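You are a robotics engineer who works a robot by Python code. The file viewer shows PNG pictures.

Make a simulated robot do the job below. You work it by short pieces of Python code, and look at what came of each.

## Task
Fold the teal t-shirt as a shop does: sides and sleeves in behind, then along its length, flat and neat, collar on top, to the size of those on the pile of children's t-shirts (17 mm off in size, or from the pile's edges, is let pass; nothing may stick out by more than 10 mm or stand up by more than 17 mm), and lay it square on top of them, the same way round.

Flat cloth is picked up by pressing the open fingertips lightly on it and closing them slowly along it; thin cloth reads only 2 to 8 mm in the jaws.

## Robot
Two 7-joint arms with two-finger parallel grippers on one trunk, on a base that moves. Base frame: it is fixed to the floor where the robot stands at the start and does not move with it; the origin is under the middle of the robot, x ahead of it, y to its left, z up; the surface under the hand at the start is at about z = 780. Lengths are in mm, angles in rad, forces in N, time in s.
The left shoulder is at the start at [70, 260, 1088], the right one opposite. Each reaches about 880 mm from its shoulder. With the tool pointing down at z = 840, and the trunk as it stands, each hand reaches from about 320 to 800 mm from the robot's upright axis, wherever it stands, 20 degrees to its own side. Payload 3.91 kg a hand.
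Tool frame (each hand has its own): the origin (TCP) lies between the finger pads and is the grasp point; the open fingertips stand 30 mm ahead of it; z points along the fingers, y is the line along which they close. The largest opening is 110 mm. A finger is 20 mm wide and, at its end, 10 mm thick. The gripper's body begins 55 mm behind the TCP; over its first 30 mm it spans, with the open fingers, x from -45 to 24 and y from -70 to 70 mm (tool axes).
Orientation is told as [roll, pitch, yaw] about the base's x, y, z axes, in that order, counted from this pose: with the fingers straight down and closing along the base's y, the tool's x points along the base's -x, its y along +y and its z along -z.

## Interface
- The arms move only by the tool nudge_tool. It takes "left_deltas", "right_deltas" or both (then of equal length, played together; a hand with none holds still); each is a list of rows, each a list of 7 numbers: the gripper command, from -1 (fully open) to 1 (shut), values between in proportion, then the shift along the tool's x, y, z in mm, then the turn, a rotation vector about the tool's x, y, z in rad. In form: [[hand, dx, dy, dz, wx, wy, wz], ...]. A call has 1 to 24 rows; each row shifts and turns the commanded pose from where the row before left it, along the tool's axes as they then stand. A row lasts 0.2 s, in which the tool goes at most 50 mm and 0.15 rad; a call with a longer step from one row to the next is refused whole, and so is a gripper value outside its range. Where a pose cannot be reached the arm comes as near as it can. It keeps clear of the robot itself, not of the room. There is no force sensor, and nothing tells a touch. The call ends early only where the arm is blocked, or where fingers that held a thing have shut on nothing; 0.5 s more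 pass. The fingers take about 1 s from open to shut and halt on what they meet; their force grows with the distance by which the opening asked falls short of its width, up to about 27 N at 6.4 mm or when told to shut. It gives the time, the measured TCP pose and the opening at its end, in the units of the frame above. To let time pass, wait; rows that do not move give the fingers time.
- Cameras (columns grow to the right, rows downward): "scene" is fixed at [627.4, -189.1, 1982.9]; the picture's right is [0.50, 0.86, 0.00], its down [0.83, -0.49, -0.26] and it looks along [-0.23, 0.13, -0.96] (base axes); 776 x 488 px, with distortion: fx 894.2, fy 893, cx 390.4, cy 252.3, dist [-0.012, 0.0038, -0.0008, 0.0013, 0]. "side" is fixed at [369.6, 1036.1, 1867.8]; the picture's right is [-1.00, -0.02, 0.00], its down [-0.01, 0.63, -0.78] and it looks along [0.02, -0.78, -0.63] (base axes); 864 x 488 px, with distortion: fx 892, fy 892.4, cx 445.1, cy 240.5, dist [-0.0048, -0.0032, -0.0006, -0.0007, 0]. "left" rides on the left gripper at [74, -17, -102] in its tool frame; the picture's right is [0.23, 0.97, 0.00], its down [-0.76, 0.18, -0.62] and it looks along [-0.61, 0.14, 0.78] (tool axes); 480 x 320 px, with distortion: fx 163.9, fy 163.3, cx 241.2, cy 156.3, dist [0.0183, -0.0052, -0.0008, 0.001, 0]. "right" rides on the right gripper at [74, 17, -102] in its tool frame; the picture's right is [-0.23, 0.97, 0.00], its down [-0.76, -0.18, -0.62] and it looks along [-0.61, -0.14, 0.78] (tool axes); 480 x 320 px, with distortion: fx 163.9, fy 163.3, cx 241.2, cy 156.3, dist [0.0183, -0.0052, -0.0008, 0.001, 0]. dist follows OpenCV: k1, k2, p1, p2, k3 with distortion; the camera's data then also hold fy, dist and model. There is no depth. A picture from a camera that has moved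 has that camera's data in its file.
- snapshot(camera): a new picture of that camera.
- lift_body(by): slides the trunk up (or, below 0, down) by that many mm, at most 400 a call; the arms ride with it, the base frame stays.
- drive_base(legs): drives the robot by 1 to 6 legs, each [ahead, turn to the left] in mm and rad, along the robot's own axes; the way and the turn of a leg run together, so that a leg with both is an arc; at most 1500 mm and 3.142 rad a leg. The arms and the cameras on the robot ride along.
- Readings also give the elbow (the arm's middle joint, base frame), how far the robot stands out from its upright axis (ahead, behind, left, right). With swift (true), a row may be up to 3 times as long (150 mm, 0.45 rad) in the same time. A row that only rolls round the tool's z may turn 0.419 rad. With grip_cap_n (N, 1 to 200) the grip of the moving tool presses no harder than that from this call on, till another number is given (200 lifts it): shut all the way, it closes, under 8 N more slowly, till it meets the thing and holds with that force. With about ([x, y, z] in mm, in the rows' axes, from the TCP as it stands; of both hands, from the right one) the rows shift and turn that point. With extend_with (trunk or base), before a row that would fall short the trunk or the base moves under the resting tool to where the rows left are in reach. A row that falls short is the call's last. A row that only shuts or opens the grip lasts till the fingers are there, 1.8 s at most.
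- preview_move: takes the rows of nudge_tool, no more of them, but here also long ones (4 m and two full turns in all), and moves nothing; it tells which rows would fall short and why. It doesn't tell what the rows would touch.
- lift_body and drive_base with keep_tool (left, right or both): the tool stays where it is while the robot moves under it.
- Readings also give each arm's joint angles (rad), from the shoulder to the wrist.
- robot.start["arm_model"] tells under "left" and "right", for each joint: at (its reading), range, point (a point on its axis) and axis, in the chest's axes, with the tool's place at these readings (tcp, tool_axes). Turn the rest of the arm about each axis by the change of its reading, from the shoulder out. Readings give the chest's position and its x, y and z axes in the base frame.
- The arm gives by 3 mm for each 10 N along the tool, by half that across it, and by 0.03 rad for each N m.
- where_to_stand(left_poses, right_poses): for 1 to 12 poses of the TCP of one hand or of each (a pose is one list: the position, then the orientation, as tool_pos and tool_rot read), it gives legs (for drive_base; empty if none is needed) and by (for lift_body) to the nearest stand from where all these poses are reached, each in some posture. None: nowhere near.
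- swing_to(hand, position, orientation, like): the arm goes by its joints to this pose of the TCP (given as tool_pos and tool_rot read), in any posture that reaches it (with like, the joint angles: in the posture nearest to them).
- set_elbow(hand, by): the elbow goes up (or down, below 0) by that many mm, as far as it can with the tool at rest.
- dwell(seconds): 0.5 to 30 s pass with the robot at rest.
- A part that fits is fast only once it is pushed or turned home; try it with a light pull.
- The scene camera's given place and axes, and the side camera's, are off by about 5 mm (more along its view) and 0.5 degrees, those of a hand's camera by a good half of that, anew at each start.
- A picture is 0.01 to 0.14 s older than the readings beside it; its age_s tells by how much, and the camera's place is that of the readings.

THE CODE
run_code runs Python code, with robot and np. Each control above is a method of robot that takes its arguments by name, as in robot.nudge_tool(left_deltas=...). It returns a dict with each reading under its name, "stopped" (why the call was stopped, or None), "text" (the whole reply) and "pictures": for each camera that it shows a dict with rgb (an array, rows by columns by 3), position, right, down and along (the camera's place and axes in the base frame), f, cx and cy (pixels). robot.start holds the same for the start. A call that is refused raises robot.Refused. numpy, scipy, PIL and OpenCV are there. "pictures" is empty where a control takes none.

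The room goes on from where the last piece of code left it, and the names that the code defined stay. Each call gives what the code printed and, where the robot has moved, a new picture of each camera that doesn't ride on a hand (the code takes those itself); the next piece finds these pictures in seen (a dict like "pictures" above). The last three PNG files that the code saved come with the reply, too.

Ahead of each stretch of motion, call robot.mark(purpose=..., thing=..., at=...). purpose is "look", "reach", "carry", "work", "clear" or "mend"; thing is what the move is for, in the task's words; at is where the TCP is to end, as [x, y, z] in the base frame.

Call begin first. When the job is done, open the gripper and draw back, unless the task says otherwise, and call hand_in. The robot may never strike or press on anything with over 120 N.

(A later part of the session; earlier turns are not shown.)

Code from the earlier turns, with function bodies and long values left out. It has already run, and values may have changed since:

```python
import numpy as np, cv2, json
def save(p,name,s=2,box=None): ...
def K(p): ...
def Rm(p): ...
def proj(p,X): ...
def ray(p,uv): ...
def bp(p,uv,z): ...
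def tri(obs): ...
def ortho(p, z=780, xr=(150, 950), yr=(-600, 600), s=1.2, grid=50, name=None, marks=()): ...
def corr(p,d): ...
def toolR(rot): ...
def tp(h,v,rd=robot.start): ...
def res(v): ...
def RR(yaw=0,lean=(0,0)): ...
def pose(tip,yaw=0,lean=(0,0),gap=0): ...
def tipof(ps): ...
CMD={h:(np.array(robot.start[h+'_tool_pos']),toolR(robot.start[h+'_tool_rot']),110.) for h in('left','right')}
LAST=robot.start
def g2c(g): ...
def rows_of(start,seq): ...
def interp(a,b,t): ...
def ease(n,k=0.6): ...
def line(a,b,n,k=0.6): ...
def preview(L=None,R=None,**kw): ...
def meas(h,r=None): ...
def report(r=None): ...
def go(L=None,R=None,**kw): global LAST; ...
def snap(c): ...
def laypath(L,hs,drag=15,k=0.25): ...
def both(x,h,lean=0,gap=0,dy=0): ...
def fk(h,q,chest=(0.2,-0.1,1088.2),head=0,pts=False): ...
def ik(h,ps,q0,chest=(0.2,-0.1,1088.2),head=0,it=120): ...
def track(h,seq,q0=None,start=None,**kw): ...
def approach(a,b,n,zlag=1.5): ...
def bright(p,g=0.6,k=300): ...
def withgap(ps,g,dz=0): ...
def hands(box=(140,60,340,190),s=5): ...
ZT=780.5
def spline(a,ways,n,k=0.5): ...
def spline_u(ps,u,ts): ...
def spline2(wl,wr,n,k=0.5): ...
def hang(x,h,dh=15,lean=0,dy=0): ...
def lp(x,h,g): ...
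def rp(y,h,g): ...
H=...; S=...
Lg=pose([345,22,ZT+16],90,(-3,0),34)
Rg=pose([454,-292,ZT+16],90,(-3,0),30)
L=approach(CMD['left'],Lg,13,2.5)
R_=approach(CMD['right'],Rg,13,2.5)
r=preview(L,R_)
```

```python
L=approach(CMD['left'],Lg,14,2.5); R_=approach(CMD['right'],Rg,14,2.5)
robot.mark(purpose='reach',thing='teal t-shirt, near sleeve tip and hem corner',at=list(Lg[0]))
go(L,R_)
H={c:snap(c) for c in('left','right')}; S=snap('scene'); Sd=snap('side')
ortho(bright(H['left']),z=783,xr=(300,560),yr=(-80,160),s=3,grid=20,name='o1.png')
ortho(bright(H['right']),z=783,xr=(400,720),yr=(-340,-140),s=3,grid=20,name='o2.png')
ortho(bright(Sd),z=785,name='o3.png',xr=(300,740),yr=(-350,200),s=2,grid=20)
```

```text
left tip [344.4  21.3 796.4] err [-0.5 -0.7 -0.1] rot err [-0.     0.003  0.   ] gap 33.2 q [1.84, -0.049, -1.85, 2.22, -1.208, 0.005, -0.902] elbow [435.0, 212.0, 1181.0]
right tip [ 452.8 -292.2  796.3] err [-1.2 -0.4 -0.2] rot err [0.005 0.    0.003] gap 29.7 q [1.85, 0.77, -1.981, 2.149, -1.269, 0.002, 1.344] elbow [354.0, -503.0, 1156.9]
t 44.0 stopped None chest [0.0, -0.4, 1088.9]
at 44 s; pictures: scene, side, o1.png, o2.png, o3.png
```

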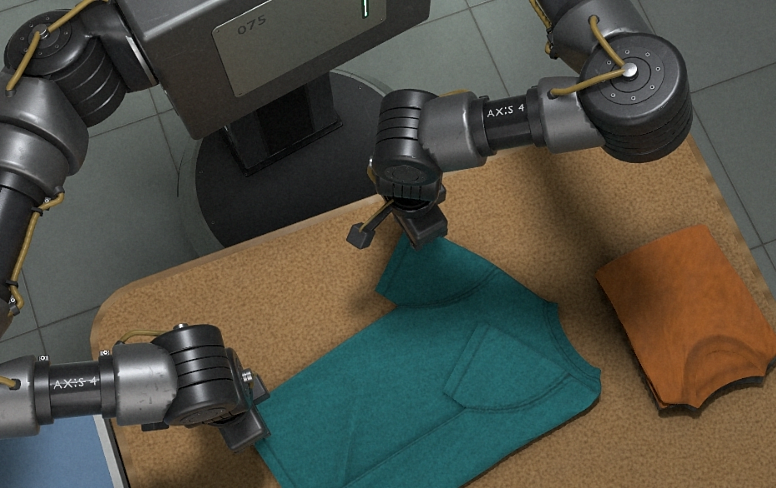

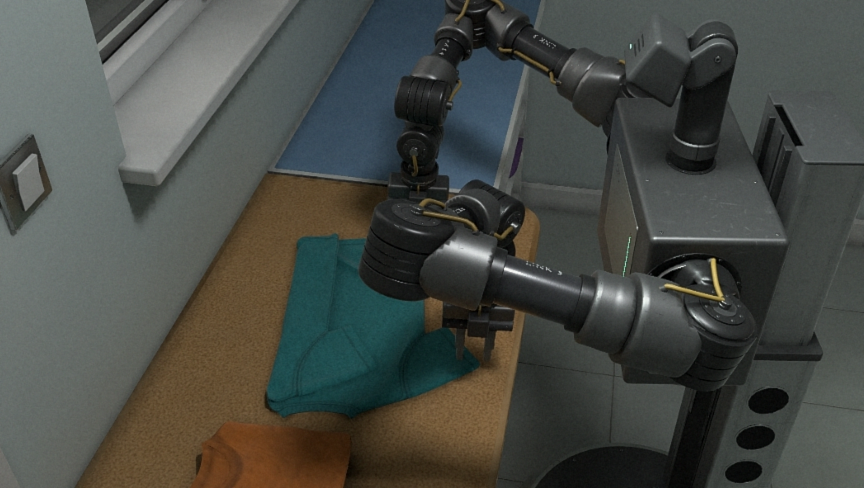

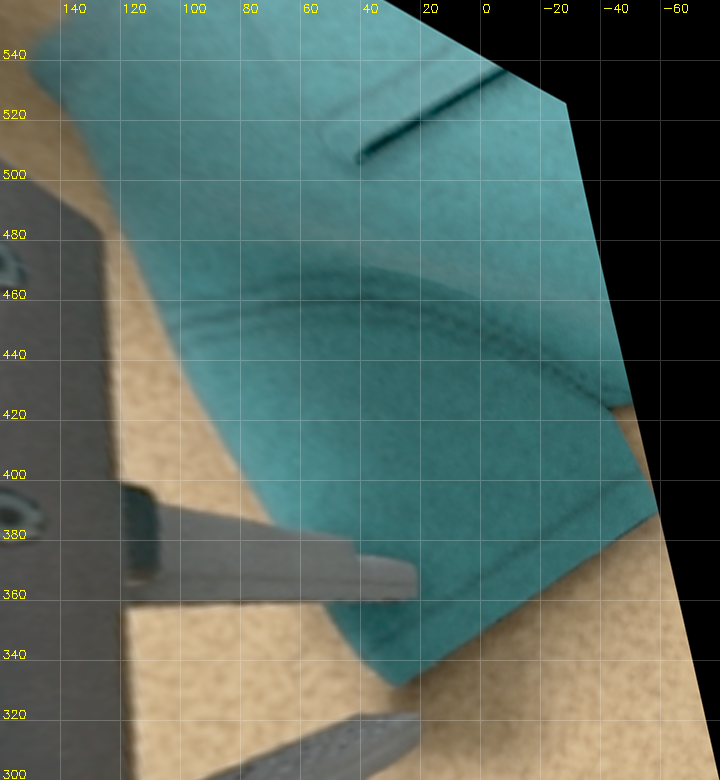

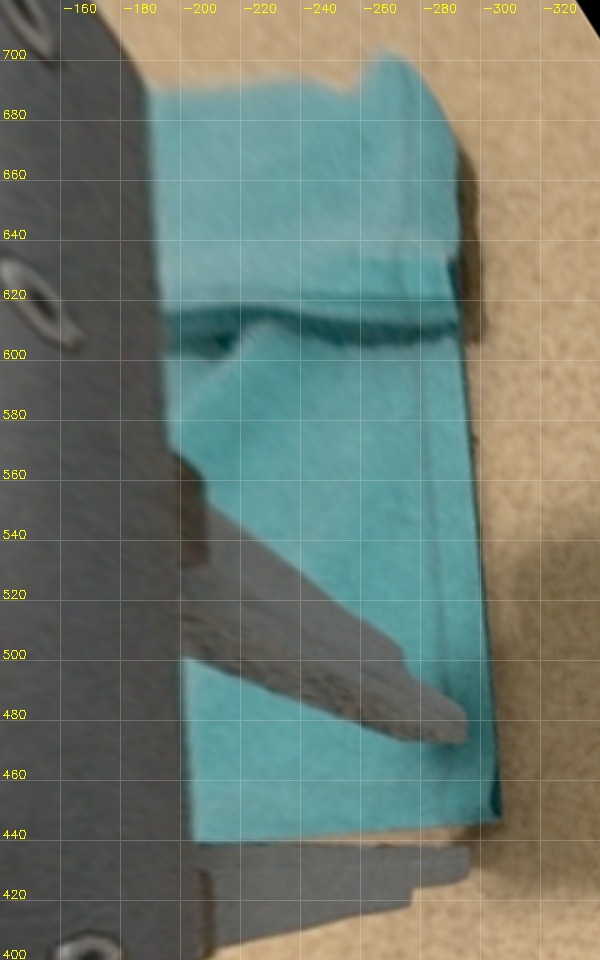

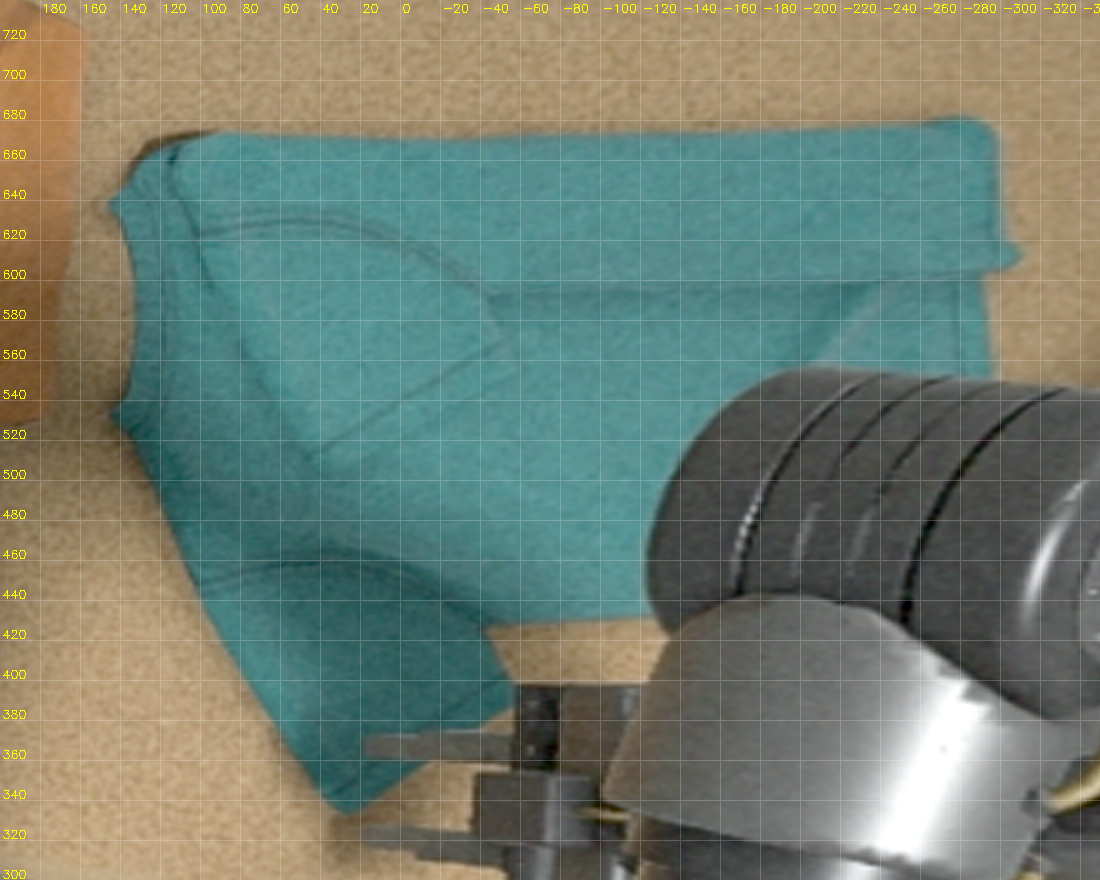

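```python
def edge_grasp(start,inner,dirn,g0,yaw,z=779.8,tilt=3,lean0=(0,0),steps=7,nd=4):
    """inner: xy of the inner finger's face; dirn: unit xy from outer to inner finger"""
    inner=np.array(inner,float); d=np.array(dirn,float); lean=np.array(lean0)-tilt*d
    def ps(g): 
        c=inner-d*max(g,4)/2; return pose([c[0],c[1],z],yaw,tuple(lean),g)
    seq=line(start,ps(g0),nd,1)+[ps(g0)]
    seq+=[ps(g) for g in np.linspace(g0,0,steps+1)[1:]]
    return seq+[seq[-1]]
L=edge_grasp(CMD['left'],(362,24),(1,0),35,90); R_=edge_grasp(CMD['right'],(470,-293),(1,0),30,90)
robot.mark(purpose='work',thing='teal t-shirt: pinch the near sleeve tip and hem corner',at=list(L[-1][0]))
go(L,R_)
H=hands((140,50,340,190),5)
```

```text
left tip [358.4  23.3 781.8] err [-1.6 -0.5  2. ] rot err [-0.007 -0.002  0.   ] gap 2.4 q [1.808, -0.03, -1.88, 2.176, -1.204, -0.026, -0.969] elbow [439.0, 220.0, 1167.0]
right tip [ 466.2 -292.9  782. ] err [-1.9  0.2  2.2] rot err [-0.002 -0.004  0.   ] gap 2.4 q [1.833, 0.745, -2.014, 2.084, -1.236, -0.014, 1.304] elbow [361.0, -496.0, 1151.0]
t 47.2 stopped None chest [-0.9, 0.1, 1087.2]
at 47 s; pictures: scene, side, a.png, b.png
```

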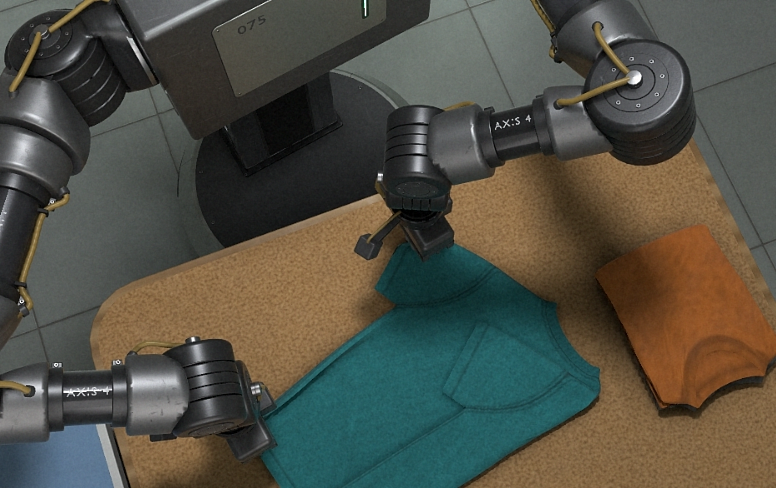

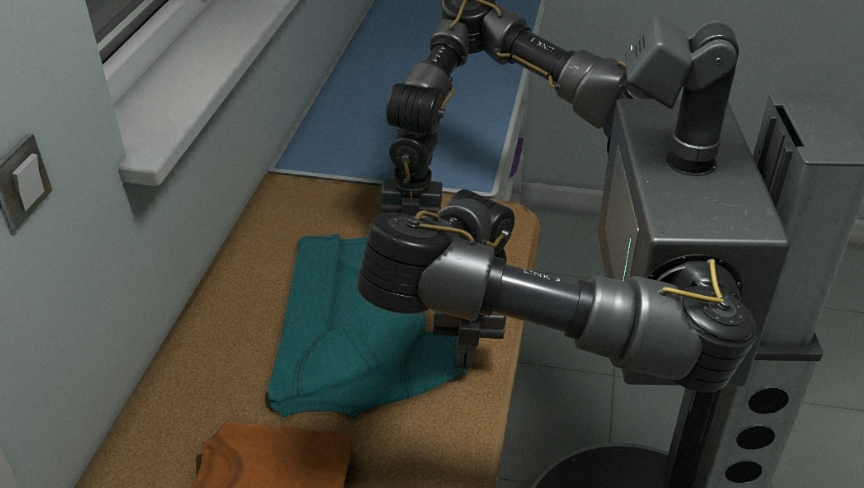

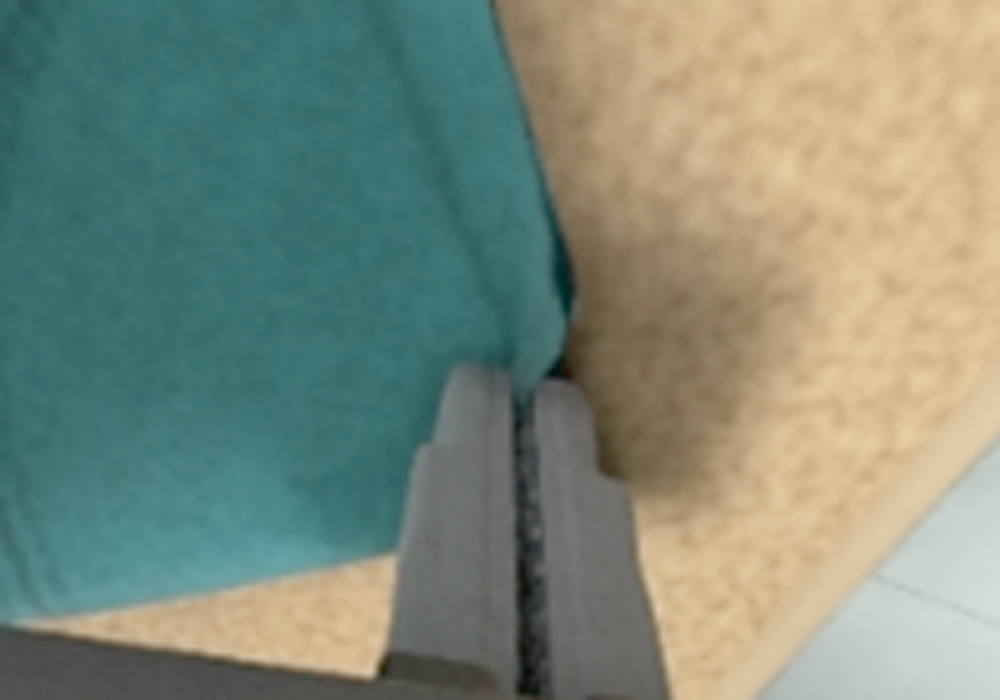

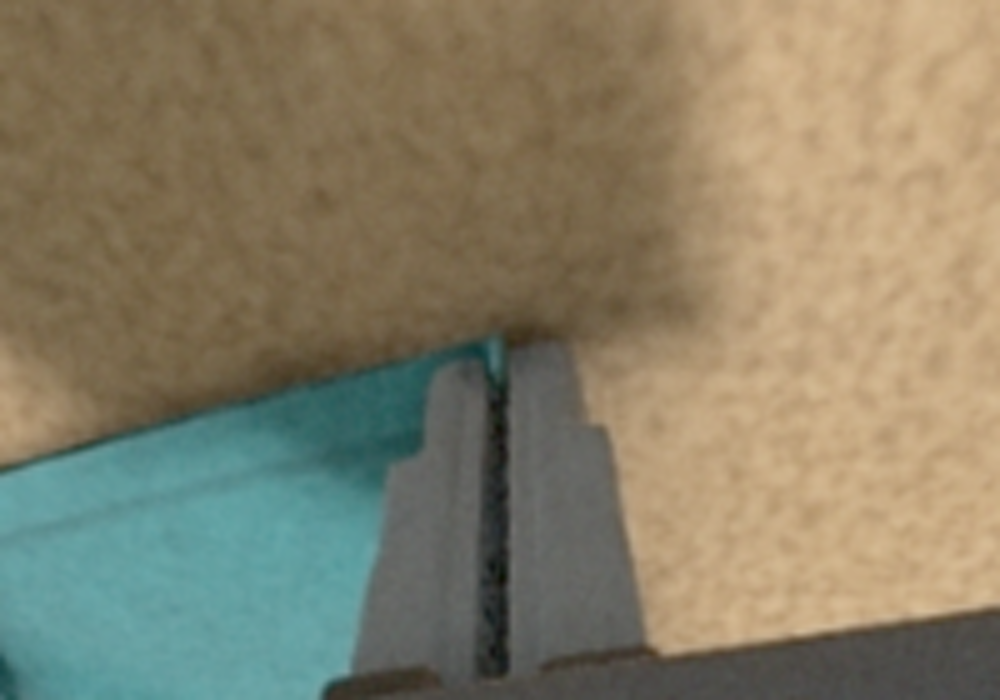

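```python
def arc(p0,p1,hk,yaw,l0,l1,n,h0=0,h1=10,gap=0):
    p0=np.array(p0,float);p1=np.array(p1,float); r=np.linalg.norm(p1-p0)/2; out=[]
    for t in ease(n,0.4):
        th=np.pi*t; f=(1-np.cos(th))/2; f=0.75*f+0.25*t
        c=p0+(p1-p0)*f; h=hk*r*np.sin(th)+h0+(h1-h0)*t
        out.append(pose([c[0],c[1],ZT+h],yaw,tuple(np.array(l0)*(1-t)+np.array(l1)*t),gap))
    return out
L=arc((360,24),(619,29),0.88,90,(-3,0),(10,0),20,1,14); R_=arc((468,-293),(527,-292),0.95,90,(-3,0),(20,0),20,1,11)
r=preview(L,R_)
if 'every row is in reach' in r['text']:
    robot.mark(purpose='work',thing='teal t-shirt: fold the second side and sleeve in',at=list(L[-1][0]))
    go(L,R_)
    H=hands((0,0,480,240),3); S=snap('scene'); Sd=snap('side')
    ortho(bright(S),z=786,name='o1.png',xr=(400,740),yr=(-350,200),s=2.5,grid=20)
```

```text
every row is in reach
left tip [619.3  28.4 795. ] err [ 0.3 -0.5  0.5] rot err [-0.003  0.    -0.004] gap 2.4 q [1.758, -0.304, -2.508, 0.695, -1.052, 1.004, -2.037] elbow [424.0, 130.0, 1131.0]
right tip [ 526.1 -291.7  791.7] err [-1.1  0.2  0.2] rot err [ 0.004 -0.004  0.   ] gap 2.4 q [1.848, 0.41, -2.262, 1.375, -1.281, 0.634, 0.859] elbow [418.0, -389.0, 1168.0]
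t 51.9 stopped None chest [-0.0, 0.0, 1089.0]
at 52 s; pictures: scene, side, a.png, b.png, o1.png
```

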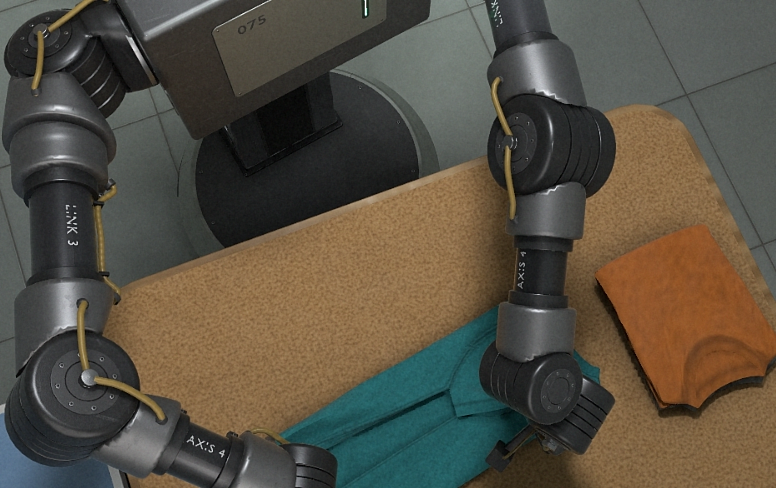

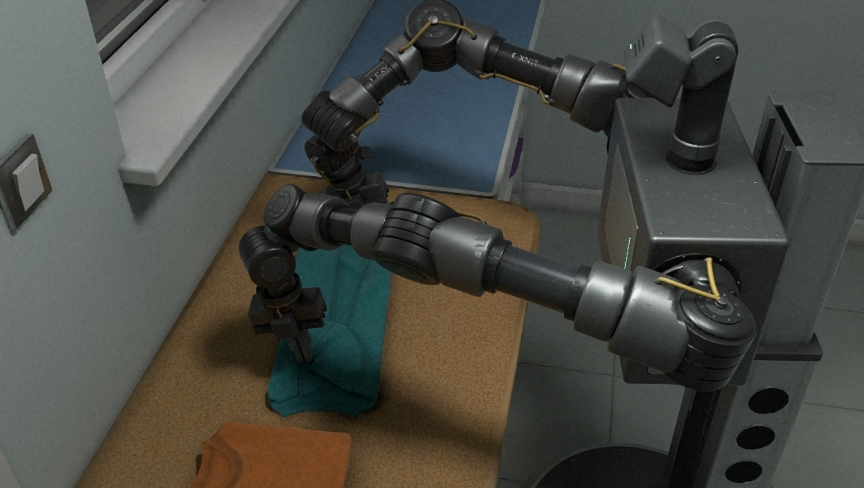

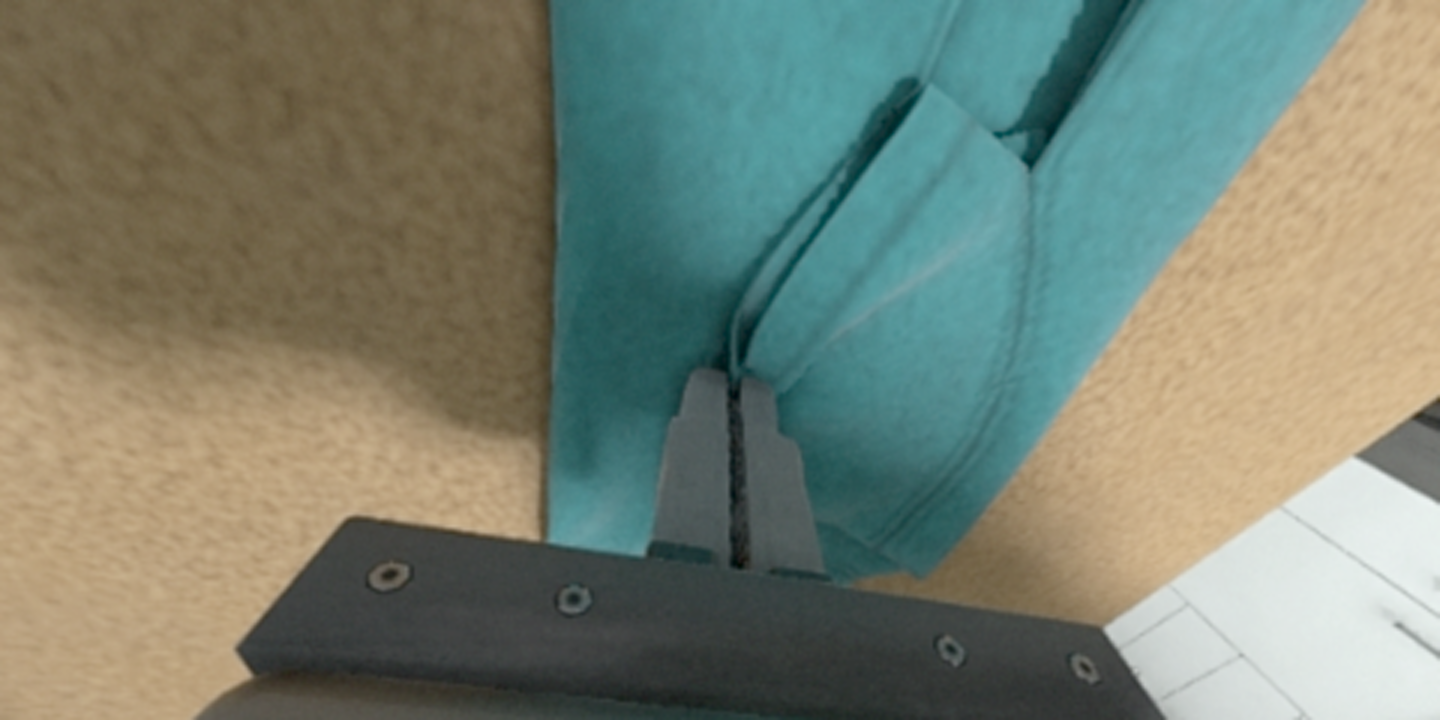

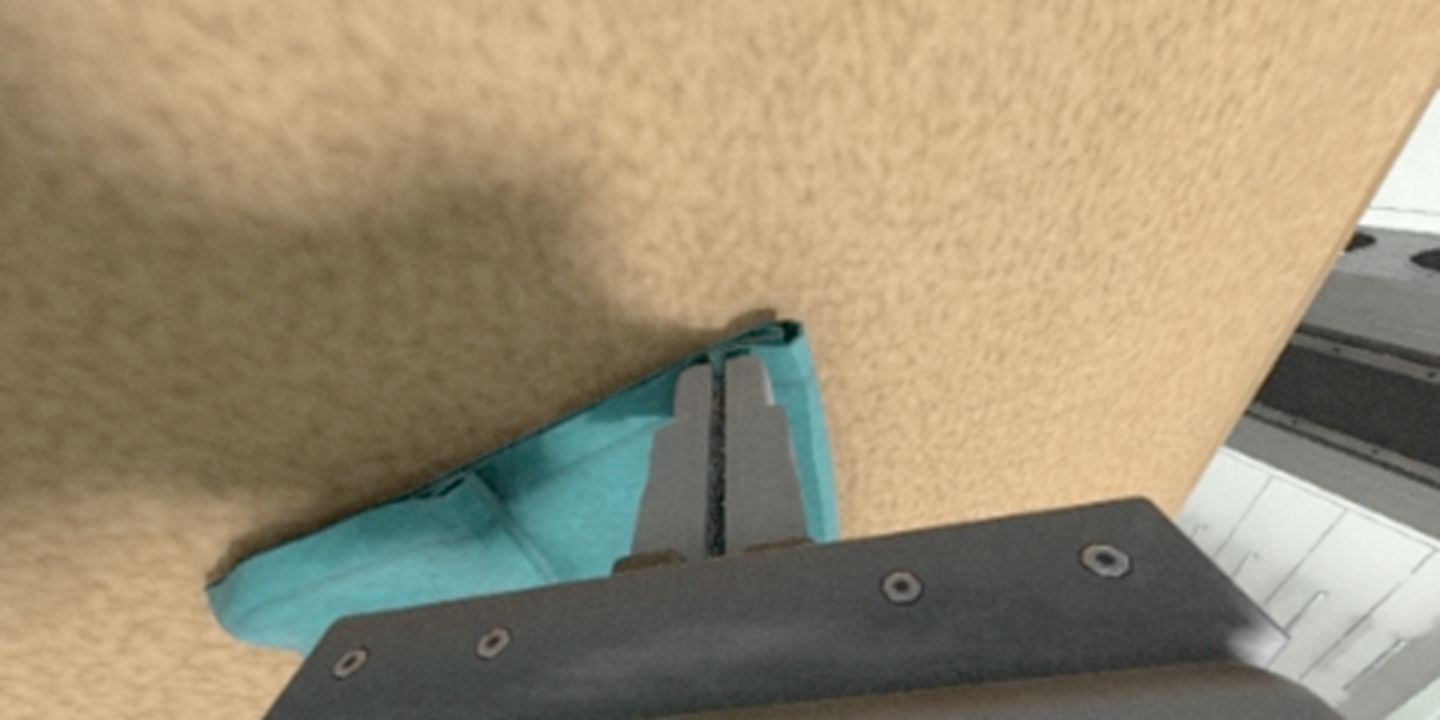

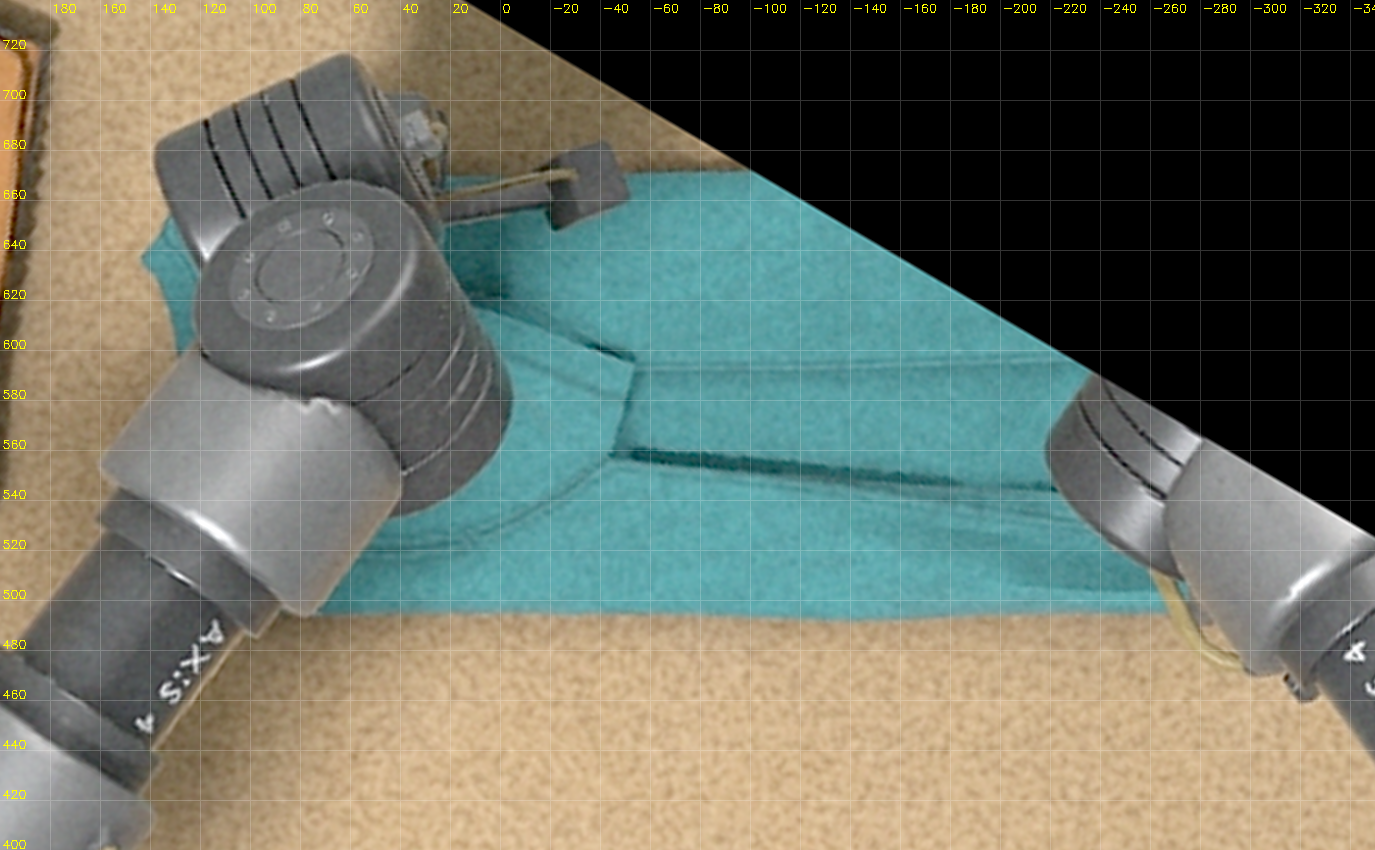

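```python
def lp(x,h,g,l): return pose([x,29,ZT+h],90,(l,0),g)
def rp(x,h,g,l): return pose([x,-292,ZT+h],90,(l,0),g)
L=[lp(620,13,0,8),lp(620,12,0,6),lp(623,12,9,4),lp(627,12,16,2),lp(634,11,16,0),lp(642,10.5,16,0),lp(650,10.5,16,0),lp(657,12,16,0),lp(659,24,18,0),lp(652,48,24,0),lp(640,75,30,0)]
R_=[rp(531,10,0,16),rp(534,9,0,11),rp(537,9,9,6),rp(541,8.5,16,2),rp(548,8,16,0),rp(555,7.5,16,0),rp(562,7.5,16,0),rp(568,9,16,0),rp(570,22,18,0),rp(568,48,24,0),rp(562,75,30,0)]
r=preview(L,R_)
if 'every row is in reach' in r['text']:
    robot.mark(purpose='clear',thing='teal t-shirt: let go of the second fold',at=list(L[-1][0]))
    go(L,R_)
    H=hands((0,0,480,240),3); S=snap('scene'); Sd=snap('side')
    ortho(bright(S),z=786,name='o1.png',xr=(400,740),yr=(-350,200),s=2.5,grid=20)
```

```text
every row is in reach
left tip [639.9  28.4 856. ] err [-0.1 -0.5  0.5] rot err [-0.002  0.    -0.004] gap 30.4 q [1.904, -0.209, -2.306, 0.887, -1.107, 0.75, -1.991] elbow [422.0, 159.0, 1188.0]
right tip [ 560.5 -291.7  856.4] err [-1.6  0.2  0.9] rot err [ 0.002 -0.005  0.001] gap 30.4 q [2.012, 0.564, -2.142, 1.656, -1.213, 0.337, 1.047] elbow [379.0, -440.0, 1215.0]
t 54.6 stopped None chest [-0.0, -0.0, 1087.4]
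at 55 s; pictures: scene, side, a.png, b.png, o1.png
```

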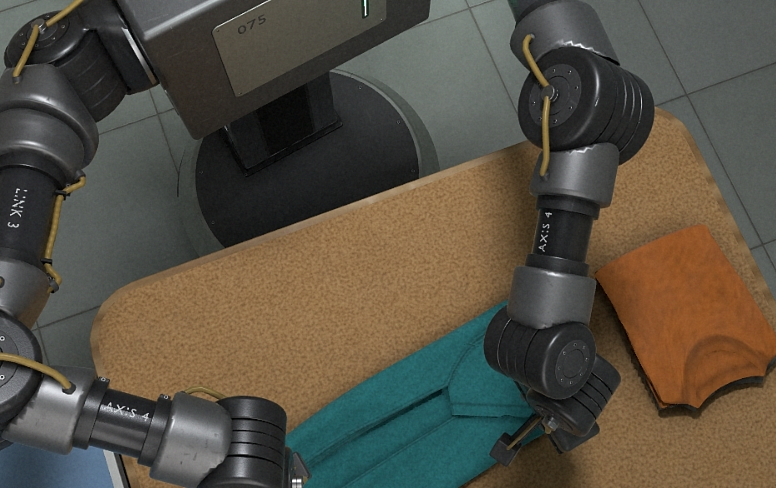

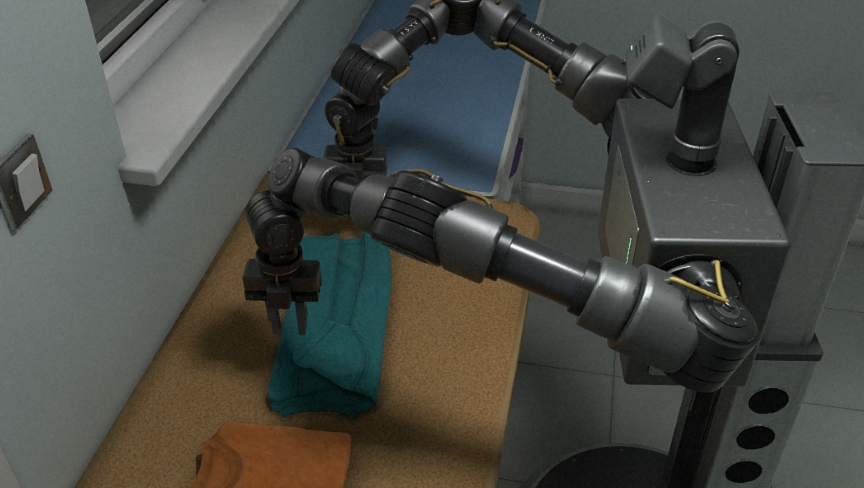

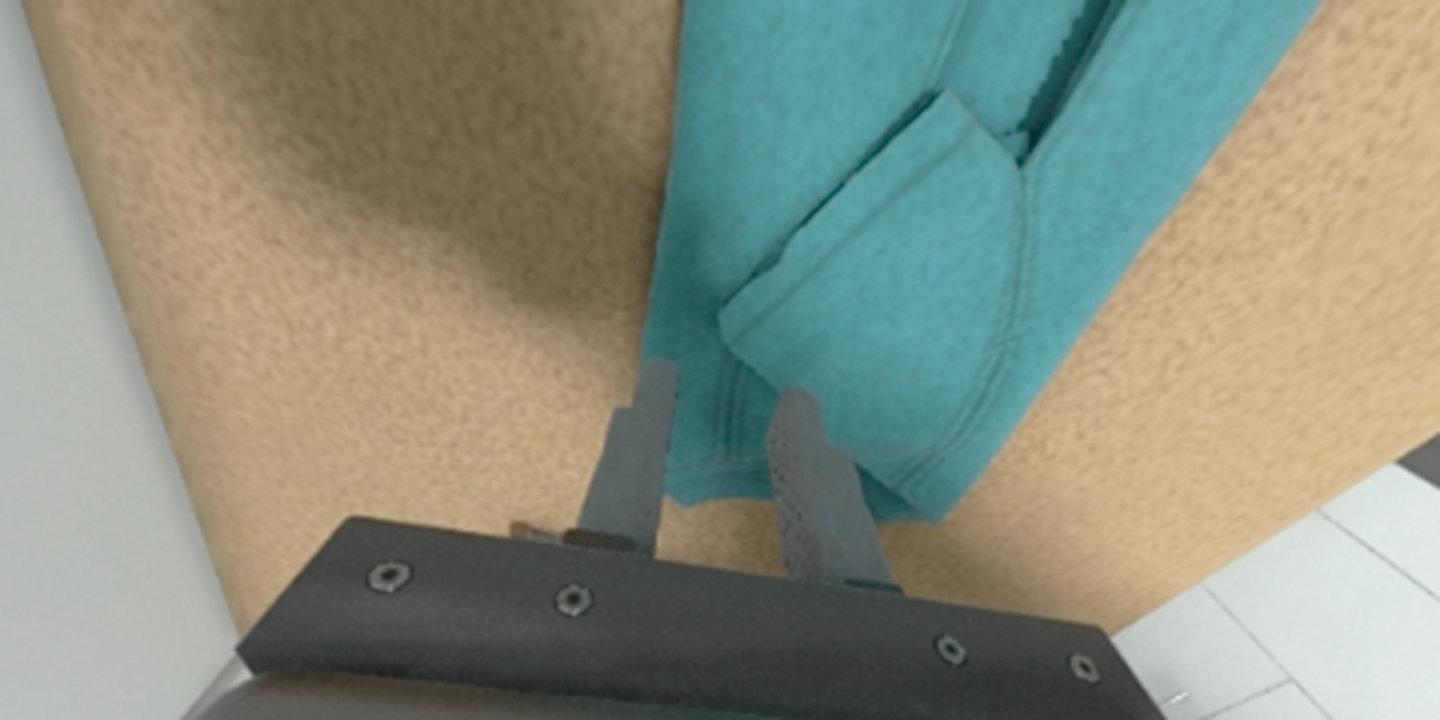

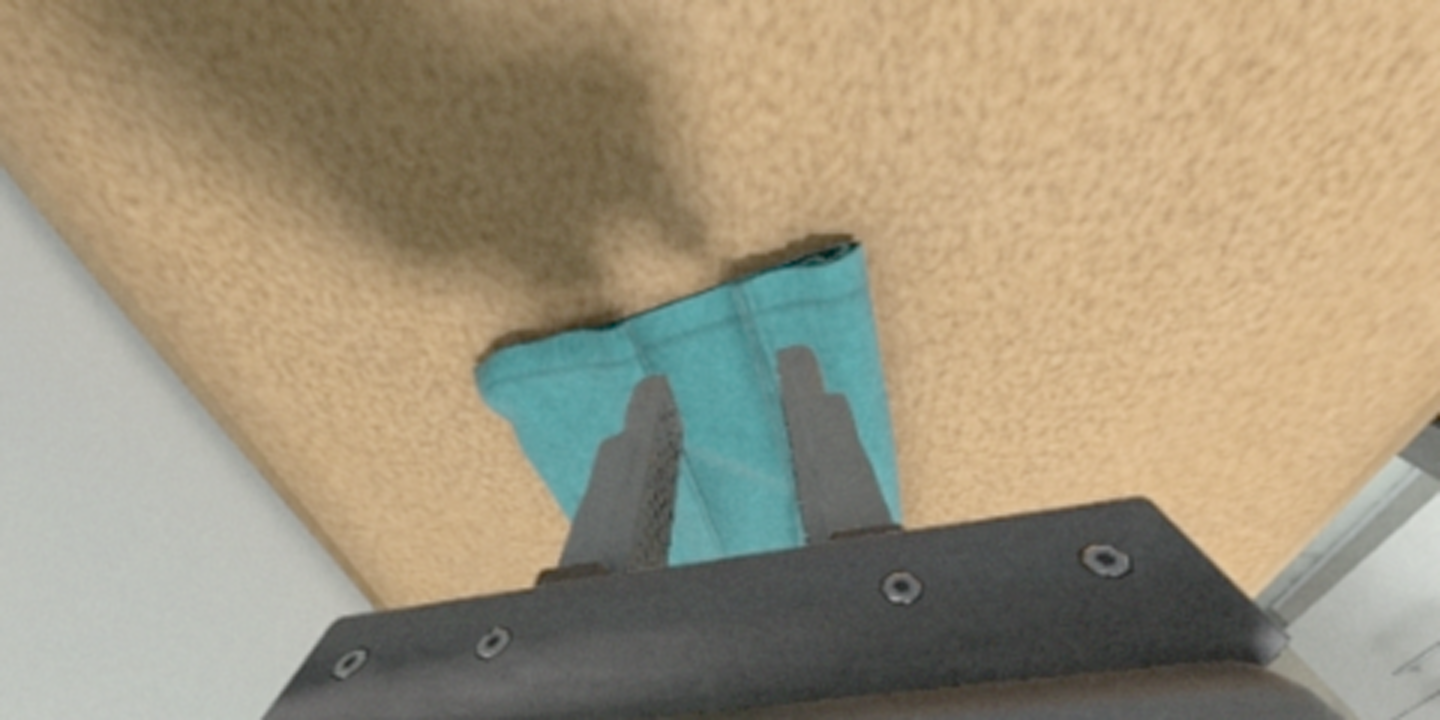

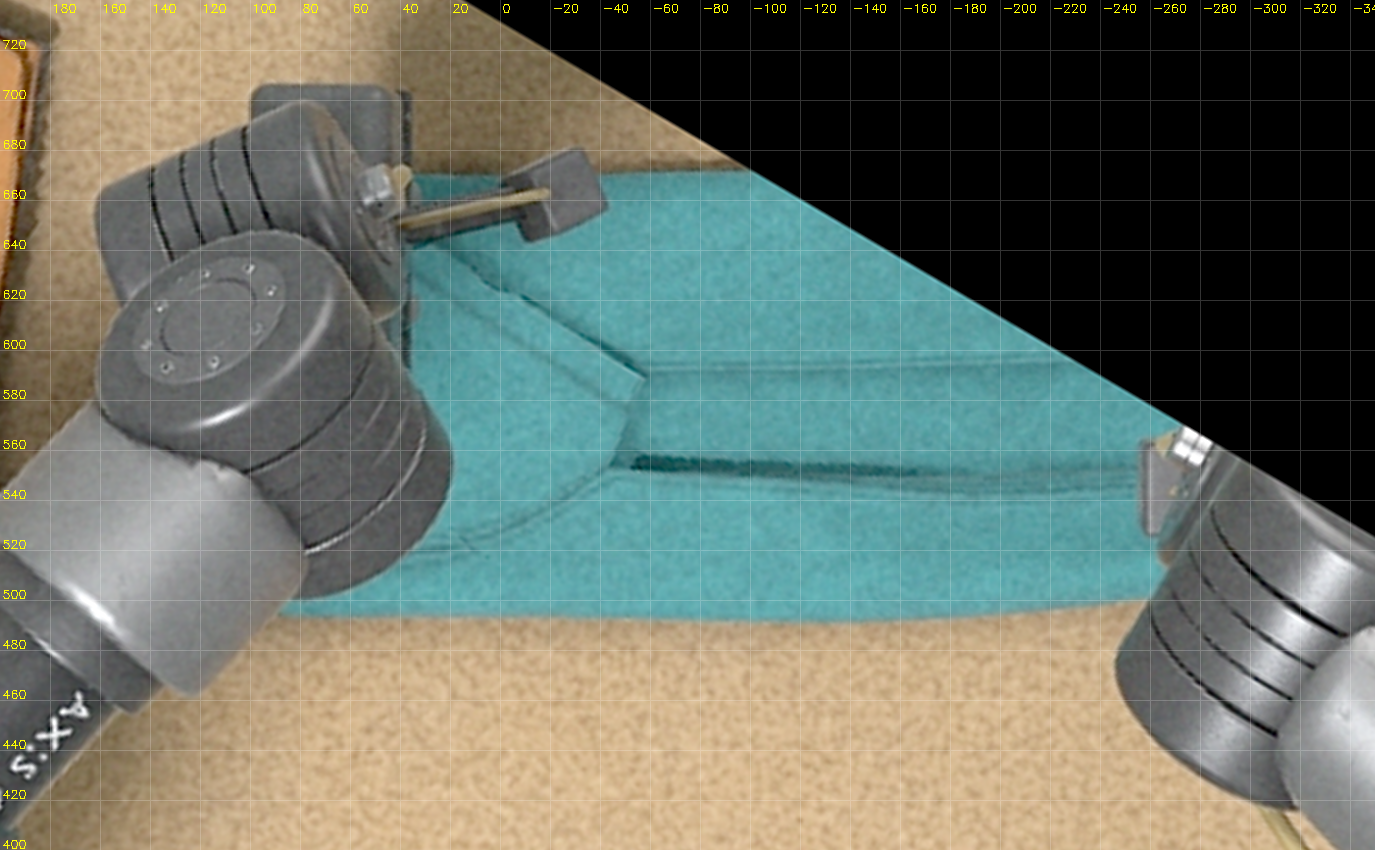

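```python
H6=H
ortho(bright(Sd),z=788,name='o1.png',xr=(440,740),yr=(-350,200),s=2.5,grid=20)
ortho(bright(H['right']),z=786,xr=(460,720),yr=(-340,-160),s=3,grid=20,name='o2.png')
ortho(bright(H['left']),z=788,xr=(460,720),yr=(-100,200),s=3,grid=20,name='o3.png')
```

```text
at 55 s; pictures: o1.png, o2.png, o3.png
```

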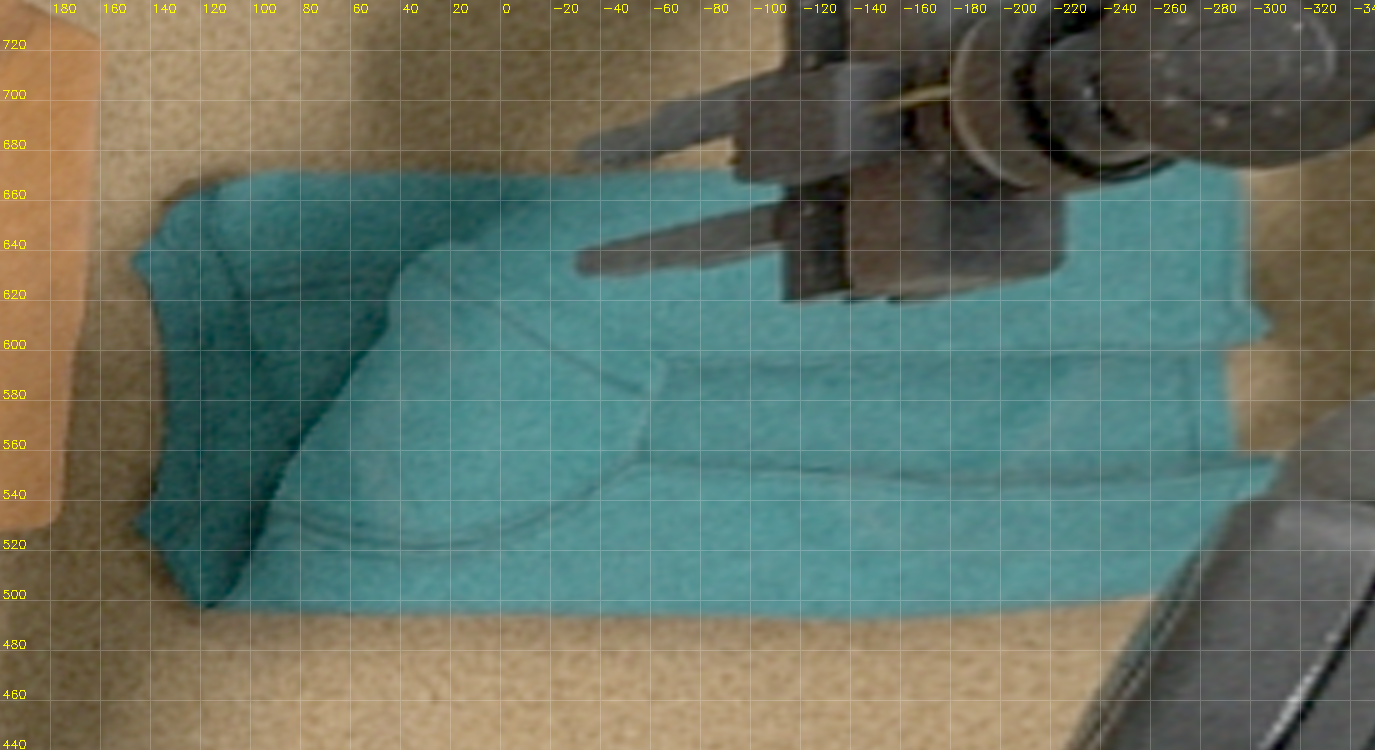

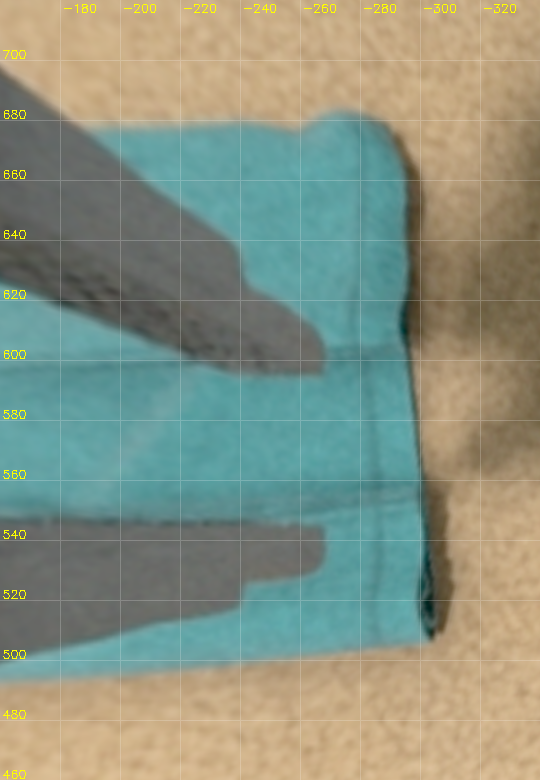

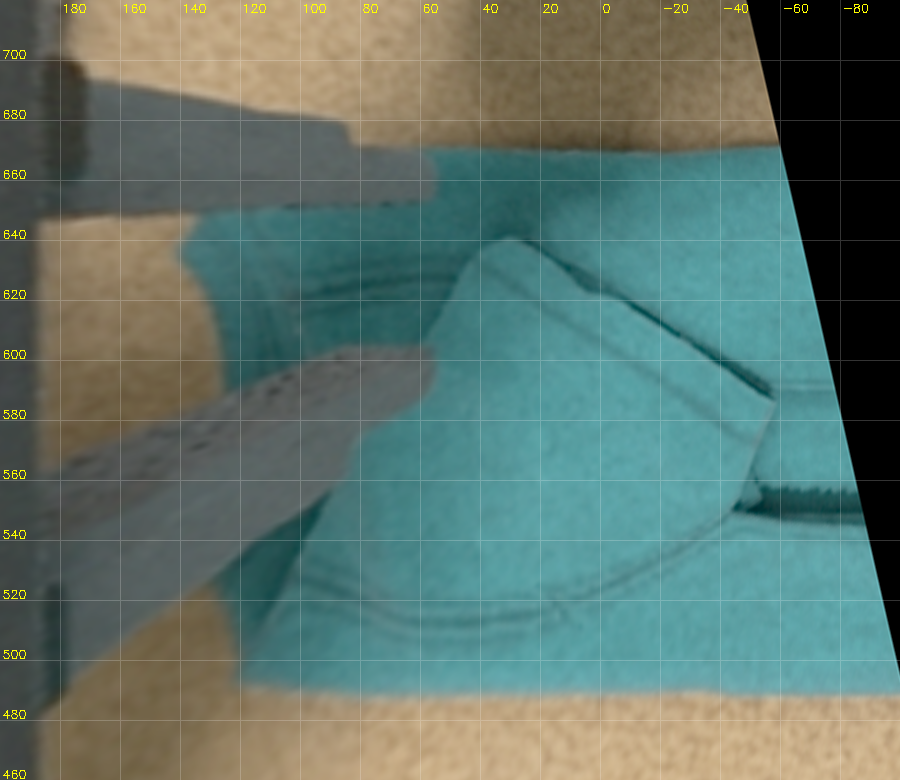

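```python
def segd(a,b,c,d):
    t=np.linspace(0,1,15)[:,None]; A=a+(b-a)*t; B=c+(d-c)*t
    return np.linalg.norm(A[:,None]-B[None],axis=2).min()
def caps(h,q,**kw):
    p,R,J=fk(h,q,**kw); sh,el,wr=J[1][0],J[3][0],J[5][0]
    T=lambda v:p+R@np.array(v,float)
    return [('ua',sh,el,60),('fa',el,wr,50),('wr',wr,T([0,0,-100]),50),('body',T([-10,-35,-70]),T([-10,35,-70]),35),('cam',T([40,0,-110]),T([74,-17 if h=='left' else 17,-102]),20)]
def clear(ql,qr,**kw):
    return min((segd(a[1],a[2],b[1],b[2])-a[3]-b[3],a[0],b[0]) for a in caps('left',ql,**kw) for b in caps('right',qr,**kw))
def track2(ways,ql=None,qr=None,st=None,show=True,**kw):
    ql=np.array(LAST['left_joint angles'] if ql is None else ql); qr=np.array(LAST['right_joint angles'] if qr is None else qr)
    a=st or (CMD['left'],CMD['right'])
    for b in ways:
        for t in (.25,.5,.75,1):
            ql,e1,r1,_=ik('left',interp(a[0],b[0],t),ql,it=40,**kw); qr,e2,r2,_=ik('right',interp(a[1],b[1],t),qr,it=40,**kw)
        c=clear(ql,qr,**kw)
        if show: print(' L',tipof(b[0]).round(),ql.round(1),'%.0f %.2f'%(e1,r1),'| R',tipof(b[1]).round(),qr.round(1),'%.0f %.2f'%(e2,r2),'clr %.0f %s %s'%c)
        a=b
    return ql,qr,a
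s3=[(pose([657,107,783],170,(0,6)),pose([508,103,783],15,(-3,6))),
    (pose([660,-75,935],182,(0,0)),pose([512,-78,935],3,(-3,0))),
    (pose([666,-254,795],193,(0,-8)),pose([517,-262,795],-9,(-3,-8))),
    (pose([666,-290,795],193,(0,0)),pose([517,-298,795],-9,(-3,0))),
    (pose([660,-245,783],93,(10,15)),pose([522,-252,783],93,(-10,15)))]
for hd in (0,-20,-30,-38):
    print('heading',hd); out=track2(s3,head=np.radians(hd))
s4=[(pose([690,340,830],175,(-15,12)),pose([680,222,830],175,(-15,-12))),(pose([693,370,830],175,(-15,3)),pose([677,190,830],175,(-15,-3)))]
for hd in (8,15,22):
    print('pile, heading',hd); track2(s4,st=s4[0],ql=[1.8,0.2,-2.3,1.1,-1.1,.6,-.3],qr=[1.8,0,-2.3,1.,-1.1,.6,0],head=np.radians(hd))
```

```text
heading 0
 L [657. 107. 783.] [ 1.7  0.1 -1.9  0.9 -1.3  0.4 -0.9] 0 0.00 | R [508. 103. 783.] [ 1.7 -0.4 -1.8  1.1 -1.4  0.2  2.8] 6 0.02 clr 10 fa fa
 L [660. -75. 935.] [ 2.1 -0.4 -2.5  0.8 -0.7  1.  -0. ] 28 0.09 | R [512. -78. 935.] [ 2.   0.2 -1.7  1.7 -1.4  0.4  3. ] 7 0.02 clr -1 fa fa
 L [ 666. -254.  795.] [ 1.8 -0.4 -2.5  0.8 -0.4  0.8  0.4] 148 0.42 | R [ 517. -262.  795.] [ 1.7  0.7 -1.7  1.9 -1.3  0.1  2.9] 0 0.00 clr 84 body body
 L [ 666. -290.  795.] [ 1.8 -0.4 -2.5  0.8 -0.2  0.8  0.5] 150 0.39 | R [ 517. -298.  795.] [ 1.7  0.7 -1.8  1.9 -1.4  0.   2.8] 0 0.00 clr 83 body body
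 L [ 660. -245.  783.] [ 1.7 -0.4 -2.5  0.8 -0.1  0.9 -1.2] 92 0.22 | R [ 522. -252.  783.] [ 1.8  0.4 -2.   1.9 -1.4 -0.1  1.4] 0 0.00 clr 34 body body
heading -20
 L [657. 107. 783.] [ 1.7  0.7 -1.9  1.5 -1.2  0.2 -0.6] 0 0.00 | R [508. 103. 783.] [ 1.5 -0.4 -1.5  1.3 -1.4 -0.2  2.6] 89 0.25 clr 109 body body
 L [660. -75. 935.] [ 2.   0.1 -2.1  0.9 -1.4  0.6 -0.4] 0 0.00 | R [512. -78. 935.] [ 2.  -0.3 -1.7  1.2 -1.4  0.4  2.6] 0 0.00 clr 20 fa fa
 L [ 666. -254.  795.] [ 1.7 -0.4 -2.5  0.6 -1.   0.8  0.1] 49 0.15 | R [ 517. -262.  795.] [ 1.7  0.2 -1.8  1.4 -1.2  0.2  2.6] 0 0.00 clr 21 wr body
 L [ 666. -290.  795.] [ 1.7 -0.4 -2.5  0.5 -0.8  0.9  0.2] 45 0.13 | R [ 517. -298.  795.] [ 1.7  0.2 -1.9  1.4 -1.3  0.2  2.6] 0 0.00 clr 26 wr body
 L [ 660. -245.  783.] [ 1.6 -0.3 -2.5  0.3 -0.7  1.2 -1.6] 14 0.04 | R [ 522. -252.  783.] [ 1.9 -0.1 -2.2  1.5 -1.1  0.1  1.2] 0 0.00 clr 21 body body
heading -30
 L [657. 107. 783.] [ 1.8  1.  -2.   1.7 -1.2  0.1 -0.5] 0 0.00 | R [508. 103. 783.] [ 1.4 -0.4 -1.5  1.4 -1.4 -0.3  2.5] 137 0.34 clr 155 body body
 L [660. -75. 935.] [ 2.   0.4 -2.   1.3 -1.4  0.5 -0.2] 0 0.00 | R [512. -78. 935.] [ 2.  -0.4 -1.6  1.1 -1.4  0.4  2.5] 27 0.08 clr 80 fa fa
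 L [ 666. -254.  795.] [ 1.8 -0.2 -2.5  0.7 -1.   0.9  0.2] 34 0.08 | R [ 517. -262.  795.] [ 1.7 -0.1 -1.9  1.1 -1.2  0.3  2.5] 0 0.00 clr 23 fa fa
 L [ 666. -290.  795.] [ 1.8 -0.2 -2.5  0.7 -0.9  0.8  0.3] 24 0.07 | R [ 517. -298.  795.] [ 1.7 -0.1 -1.9  1.1 -1.3  0.3  2.4] 0 0.00 clr 27 fa fa
 L [ 660. -245.  783.] [ 1.8  0.1 -2.4  0.9 -0.6  0.8 -1.4] 0 0.00 | R [ 522. -252.  783.] [ 1.9 -0.4 -2.3  1.3 -1.   0.3  1.1] 0 0.00 clr 33 body body
heading -38
 L [657. 107. 783.] [ 1.9  1.2 -2.1  1.8 -1.2  0.1 -0.5] 0 0.00 | R [508. 103. 783.] [ 1.3 -0.4 -1.5  1.6 -1.4 -0.4  2.5] 180 0.40 clr 197 ua fa
 L [660. -75. 935.] [ 2.1  0.6 -2.1  1.5 -1.4  0.4 -0.1] 0 0.00 | R [512. -78. 935.] [ 1.9 -0.4 -1.5  1.2 -1.4  0.2  2.5] 63 0.16 clr 116 wr body
 L [ 666. -254.  795.] [ 1.7 -0.1 -2.5  0.5 -1.3  0.9 -0. ] 3 0.01 | R [ 517. -262.  795.] [ 1.7 -0.3 -2.   0.8 -1.2  0.5  2.3] 0 0.00 clr 20 fa fa
 L [ 666. -290.  795.] [ 1.7 -0.1 -2.5  0.5 -1.2  0.8  0. ] 0 0.00 | R [ 517. -298.  795.] [ 1.7 -0.4 -2.1  0.8 -1.2  0.5  2.3] 0 0.00 clr 21 fa fa
 L [ 660. -245.  783.] [ 1.8  0.3 -2.3  1.1 -0.8  0.6 -1.5] 0 0.00 | R [ 522. -252.  783.] [ 1.6 -0.4 -1.7  1.  -1.4 -0.2  0.7] 13 0.04 clr 46 body body
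pile, heading 8
 L [690. 340. 830.] [ 1.9  0.3 -2.3  1.1 -0.7  0.5 -0.8] 0 0.00 | R [680. 222. 830.] [ 1.7 -0.4 -2.2  0.6 -1.   0.5 -0.1] 34 0.04 clr 51 body body
 L [693. 370. 830.] [ 1.9  0.3 -2.4  1.  -0.8  0.5 -0.9] 0 0.00 | R [677. 190. 830.] [ 1.7 -0.4 -2.2  0.7 -1.1  0.4 -0.2] 46 0.05 clr 92 body body
pile, heading 15
 L [690. 340. 830.] [ 1.8  0.1 -2.4  0.8 -0.7  0.7 -0.9] 0 0.00 | R [680. 222. 830.] [ 1.8 -0.3 -2.2  0.8 -0.9  0.4  0. ] 0 0.00 clr 20 body body
 L [693. 370. 830.] [ 1.8  0.  -2.5  0.8 -0.7  0.7 -0.9] 0 0.00 | R [677. 190. 830.] [ 1.8 -0.3 -2.4  0.7 -1.   0.5 -0. ] 0 0.00 clr 51 body body
pile, heading 22
 L [690. 340. 830.] [ 1.7 -0.2 -2.5  0.3 -0.6  1.  -0.9] 2 0.01 | R [680. 222. 830.] [ 1.8 -0.  -2.2  1.  -0.9  0.3  0.1] 0 0.00 clr 20 body body
 L [693. 370. 830.] [ 1.6 -0.2 -2.5  0.2 -0.8  0.9 -1.1] 11 0.03 | R [677. 190. 830.] [ 1.9 -0.1 -2.2  1.  -1.   0.3  0.1] 0 0.00 clr 46 body body
at 55 s; pictures: none, as the robot has not moved
```

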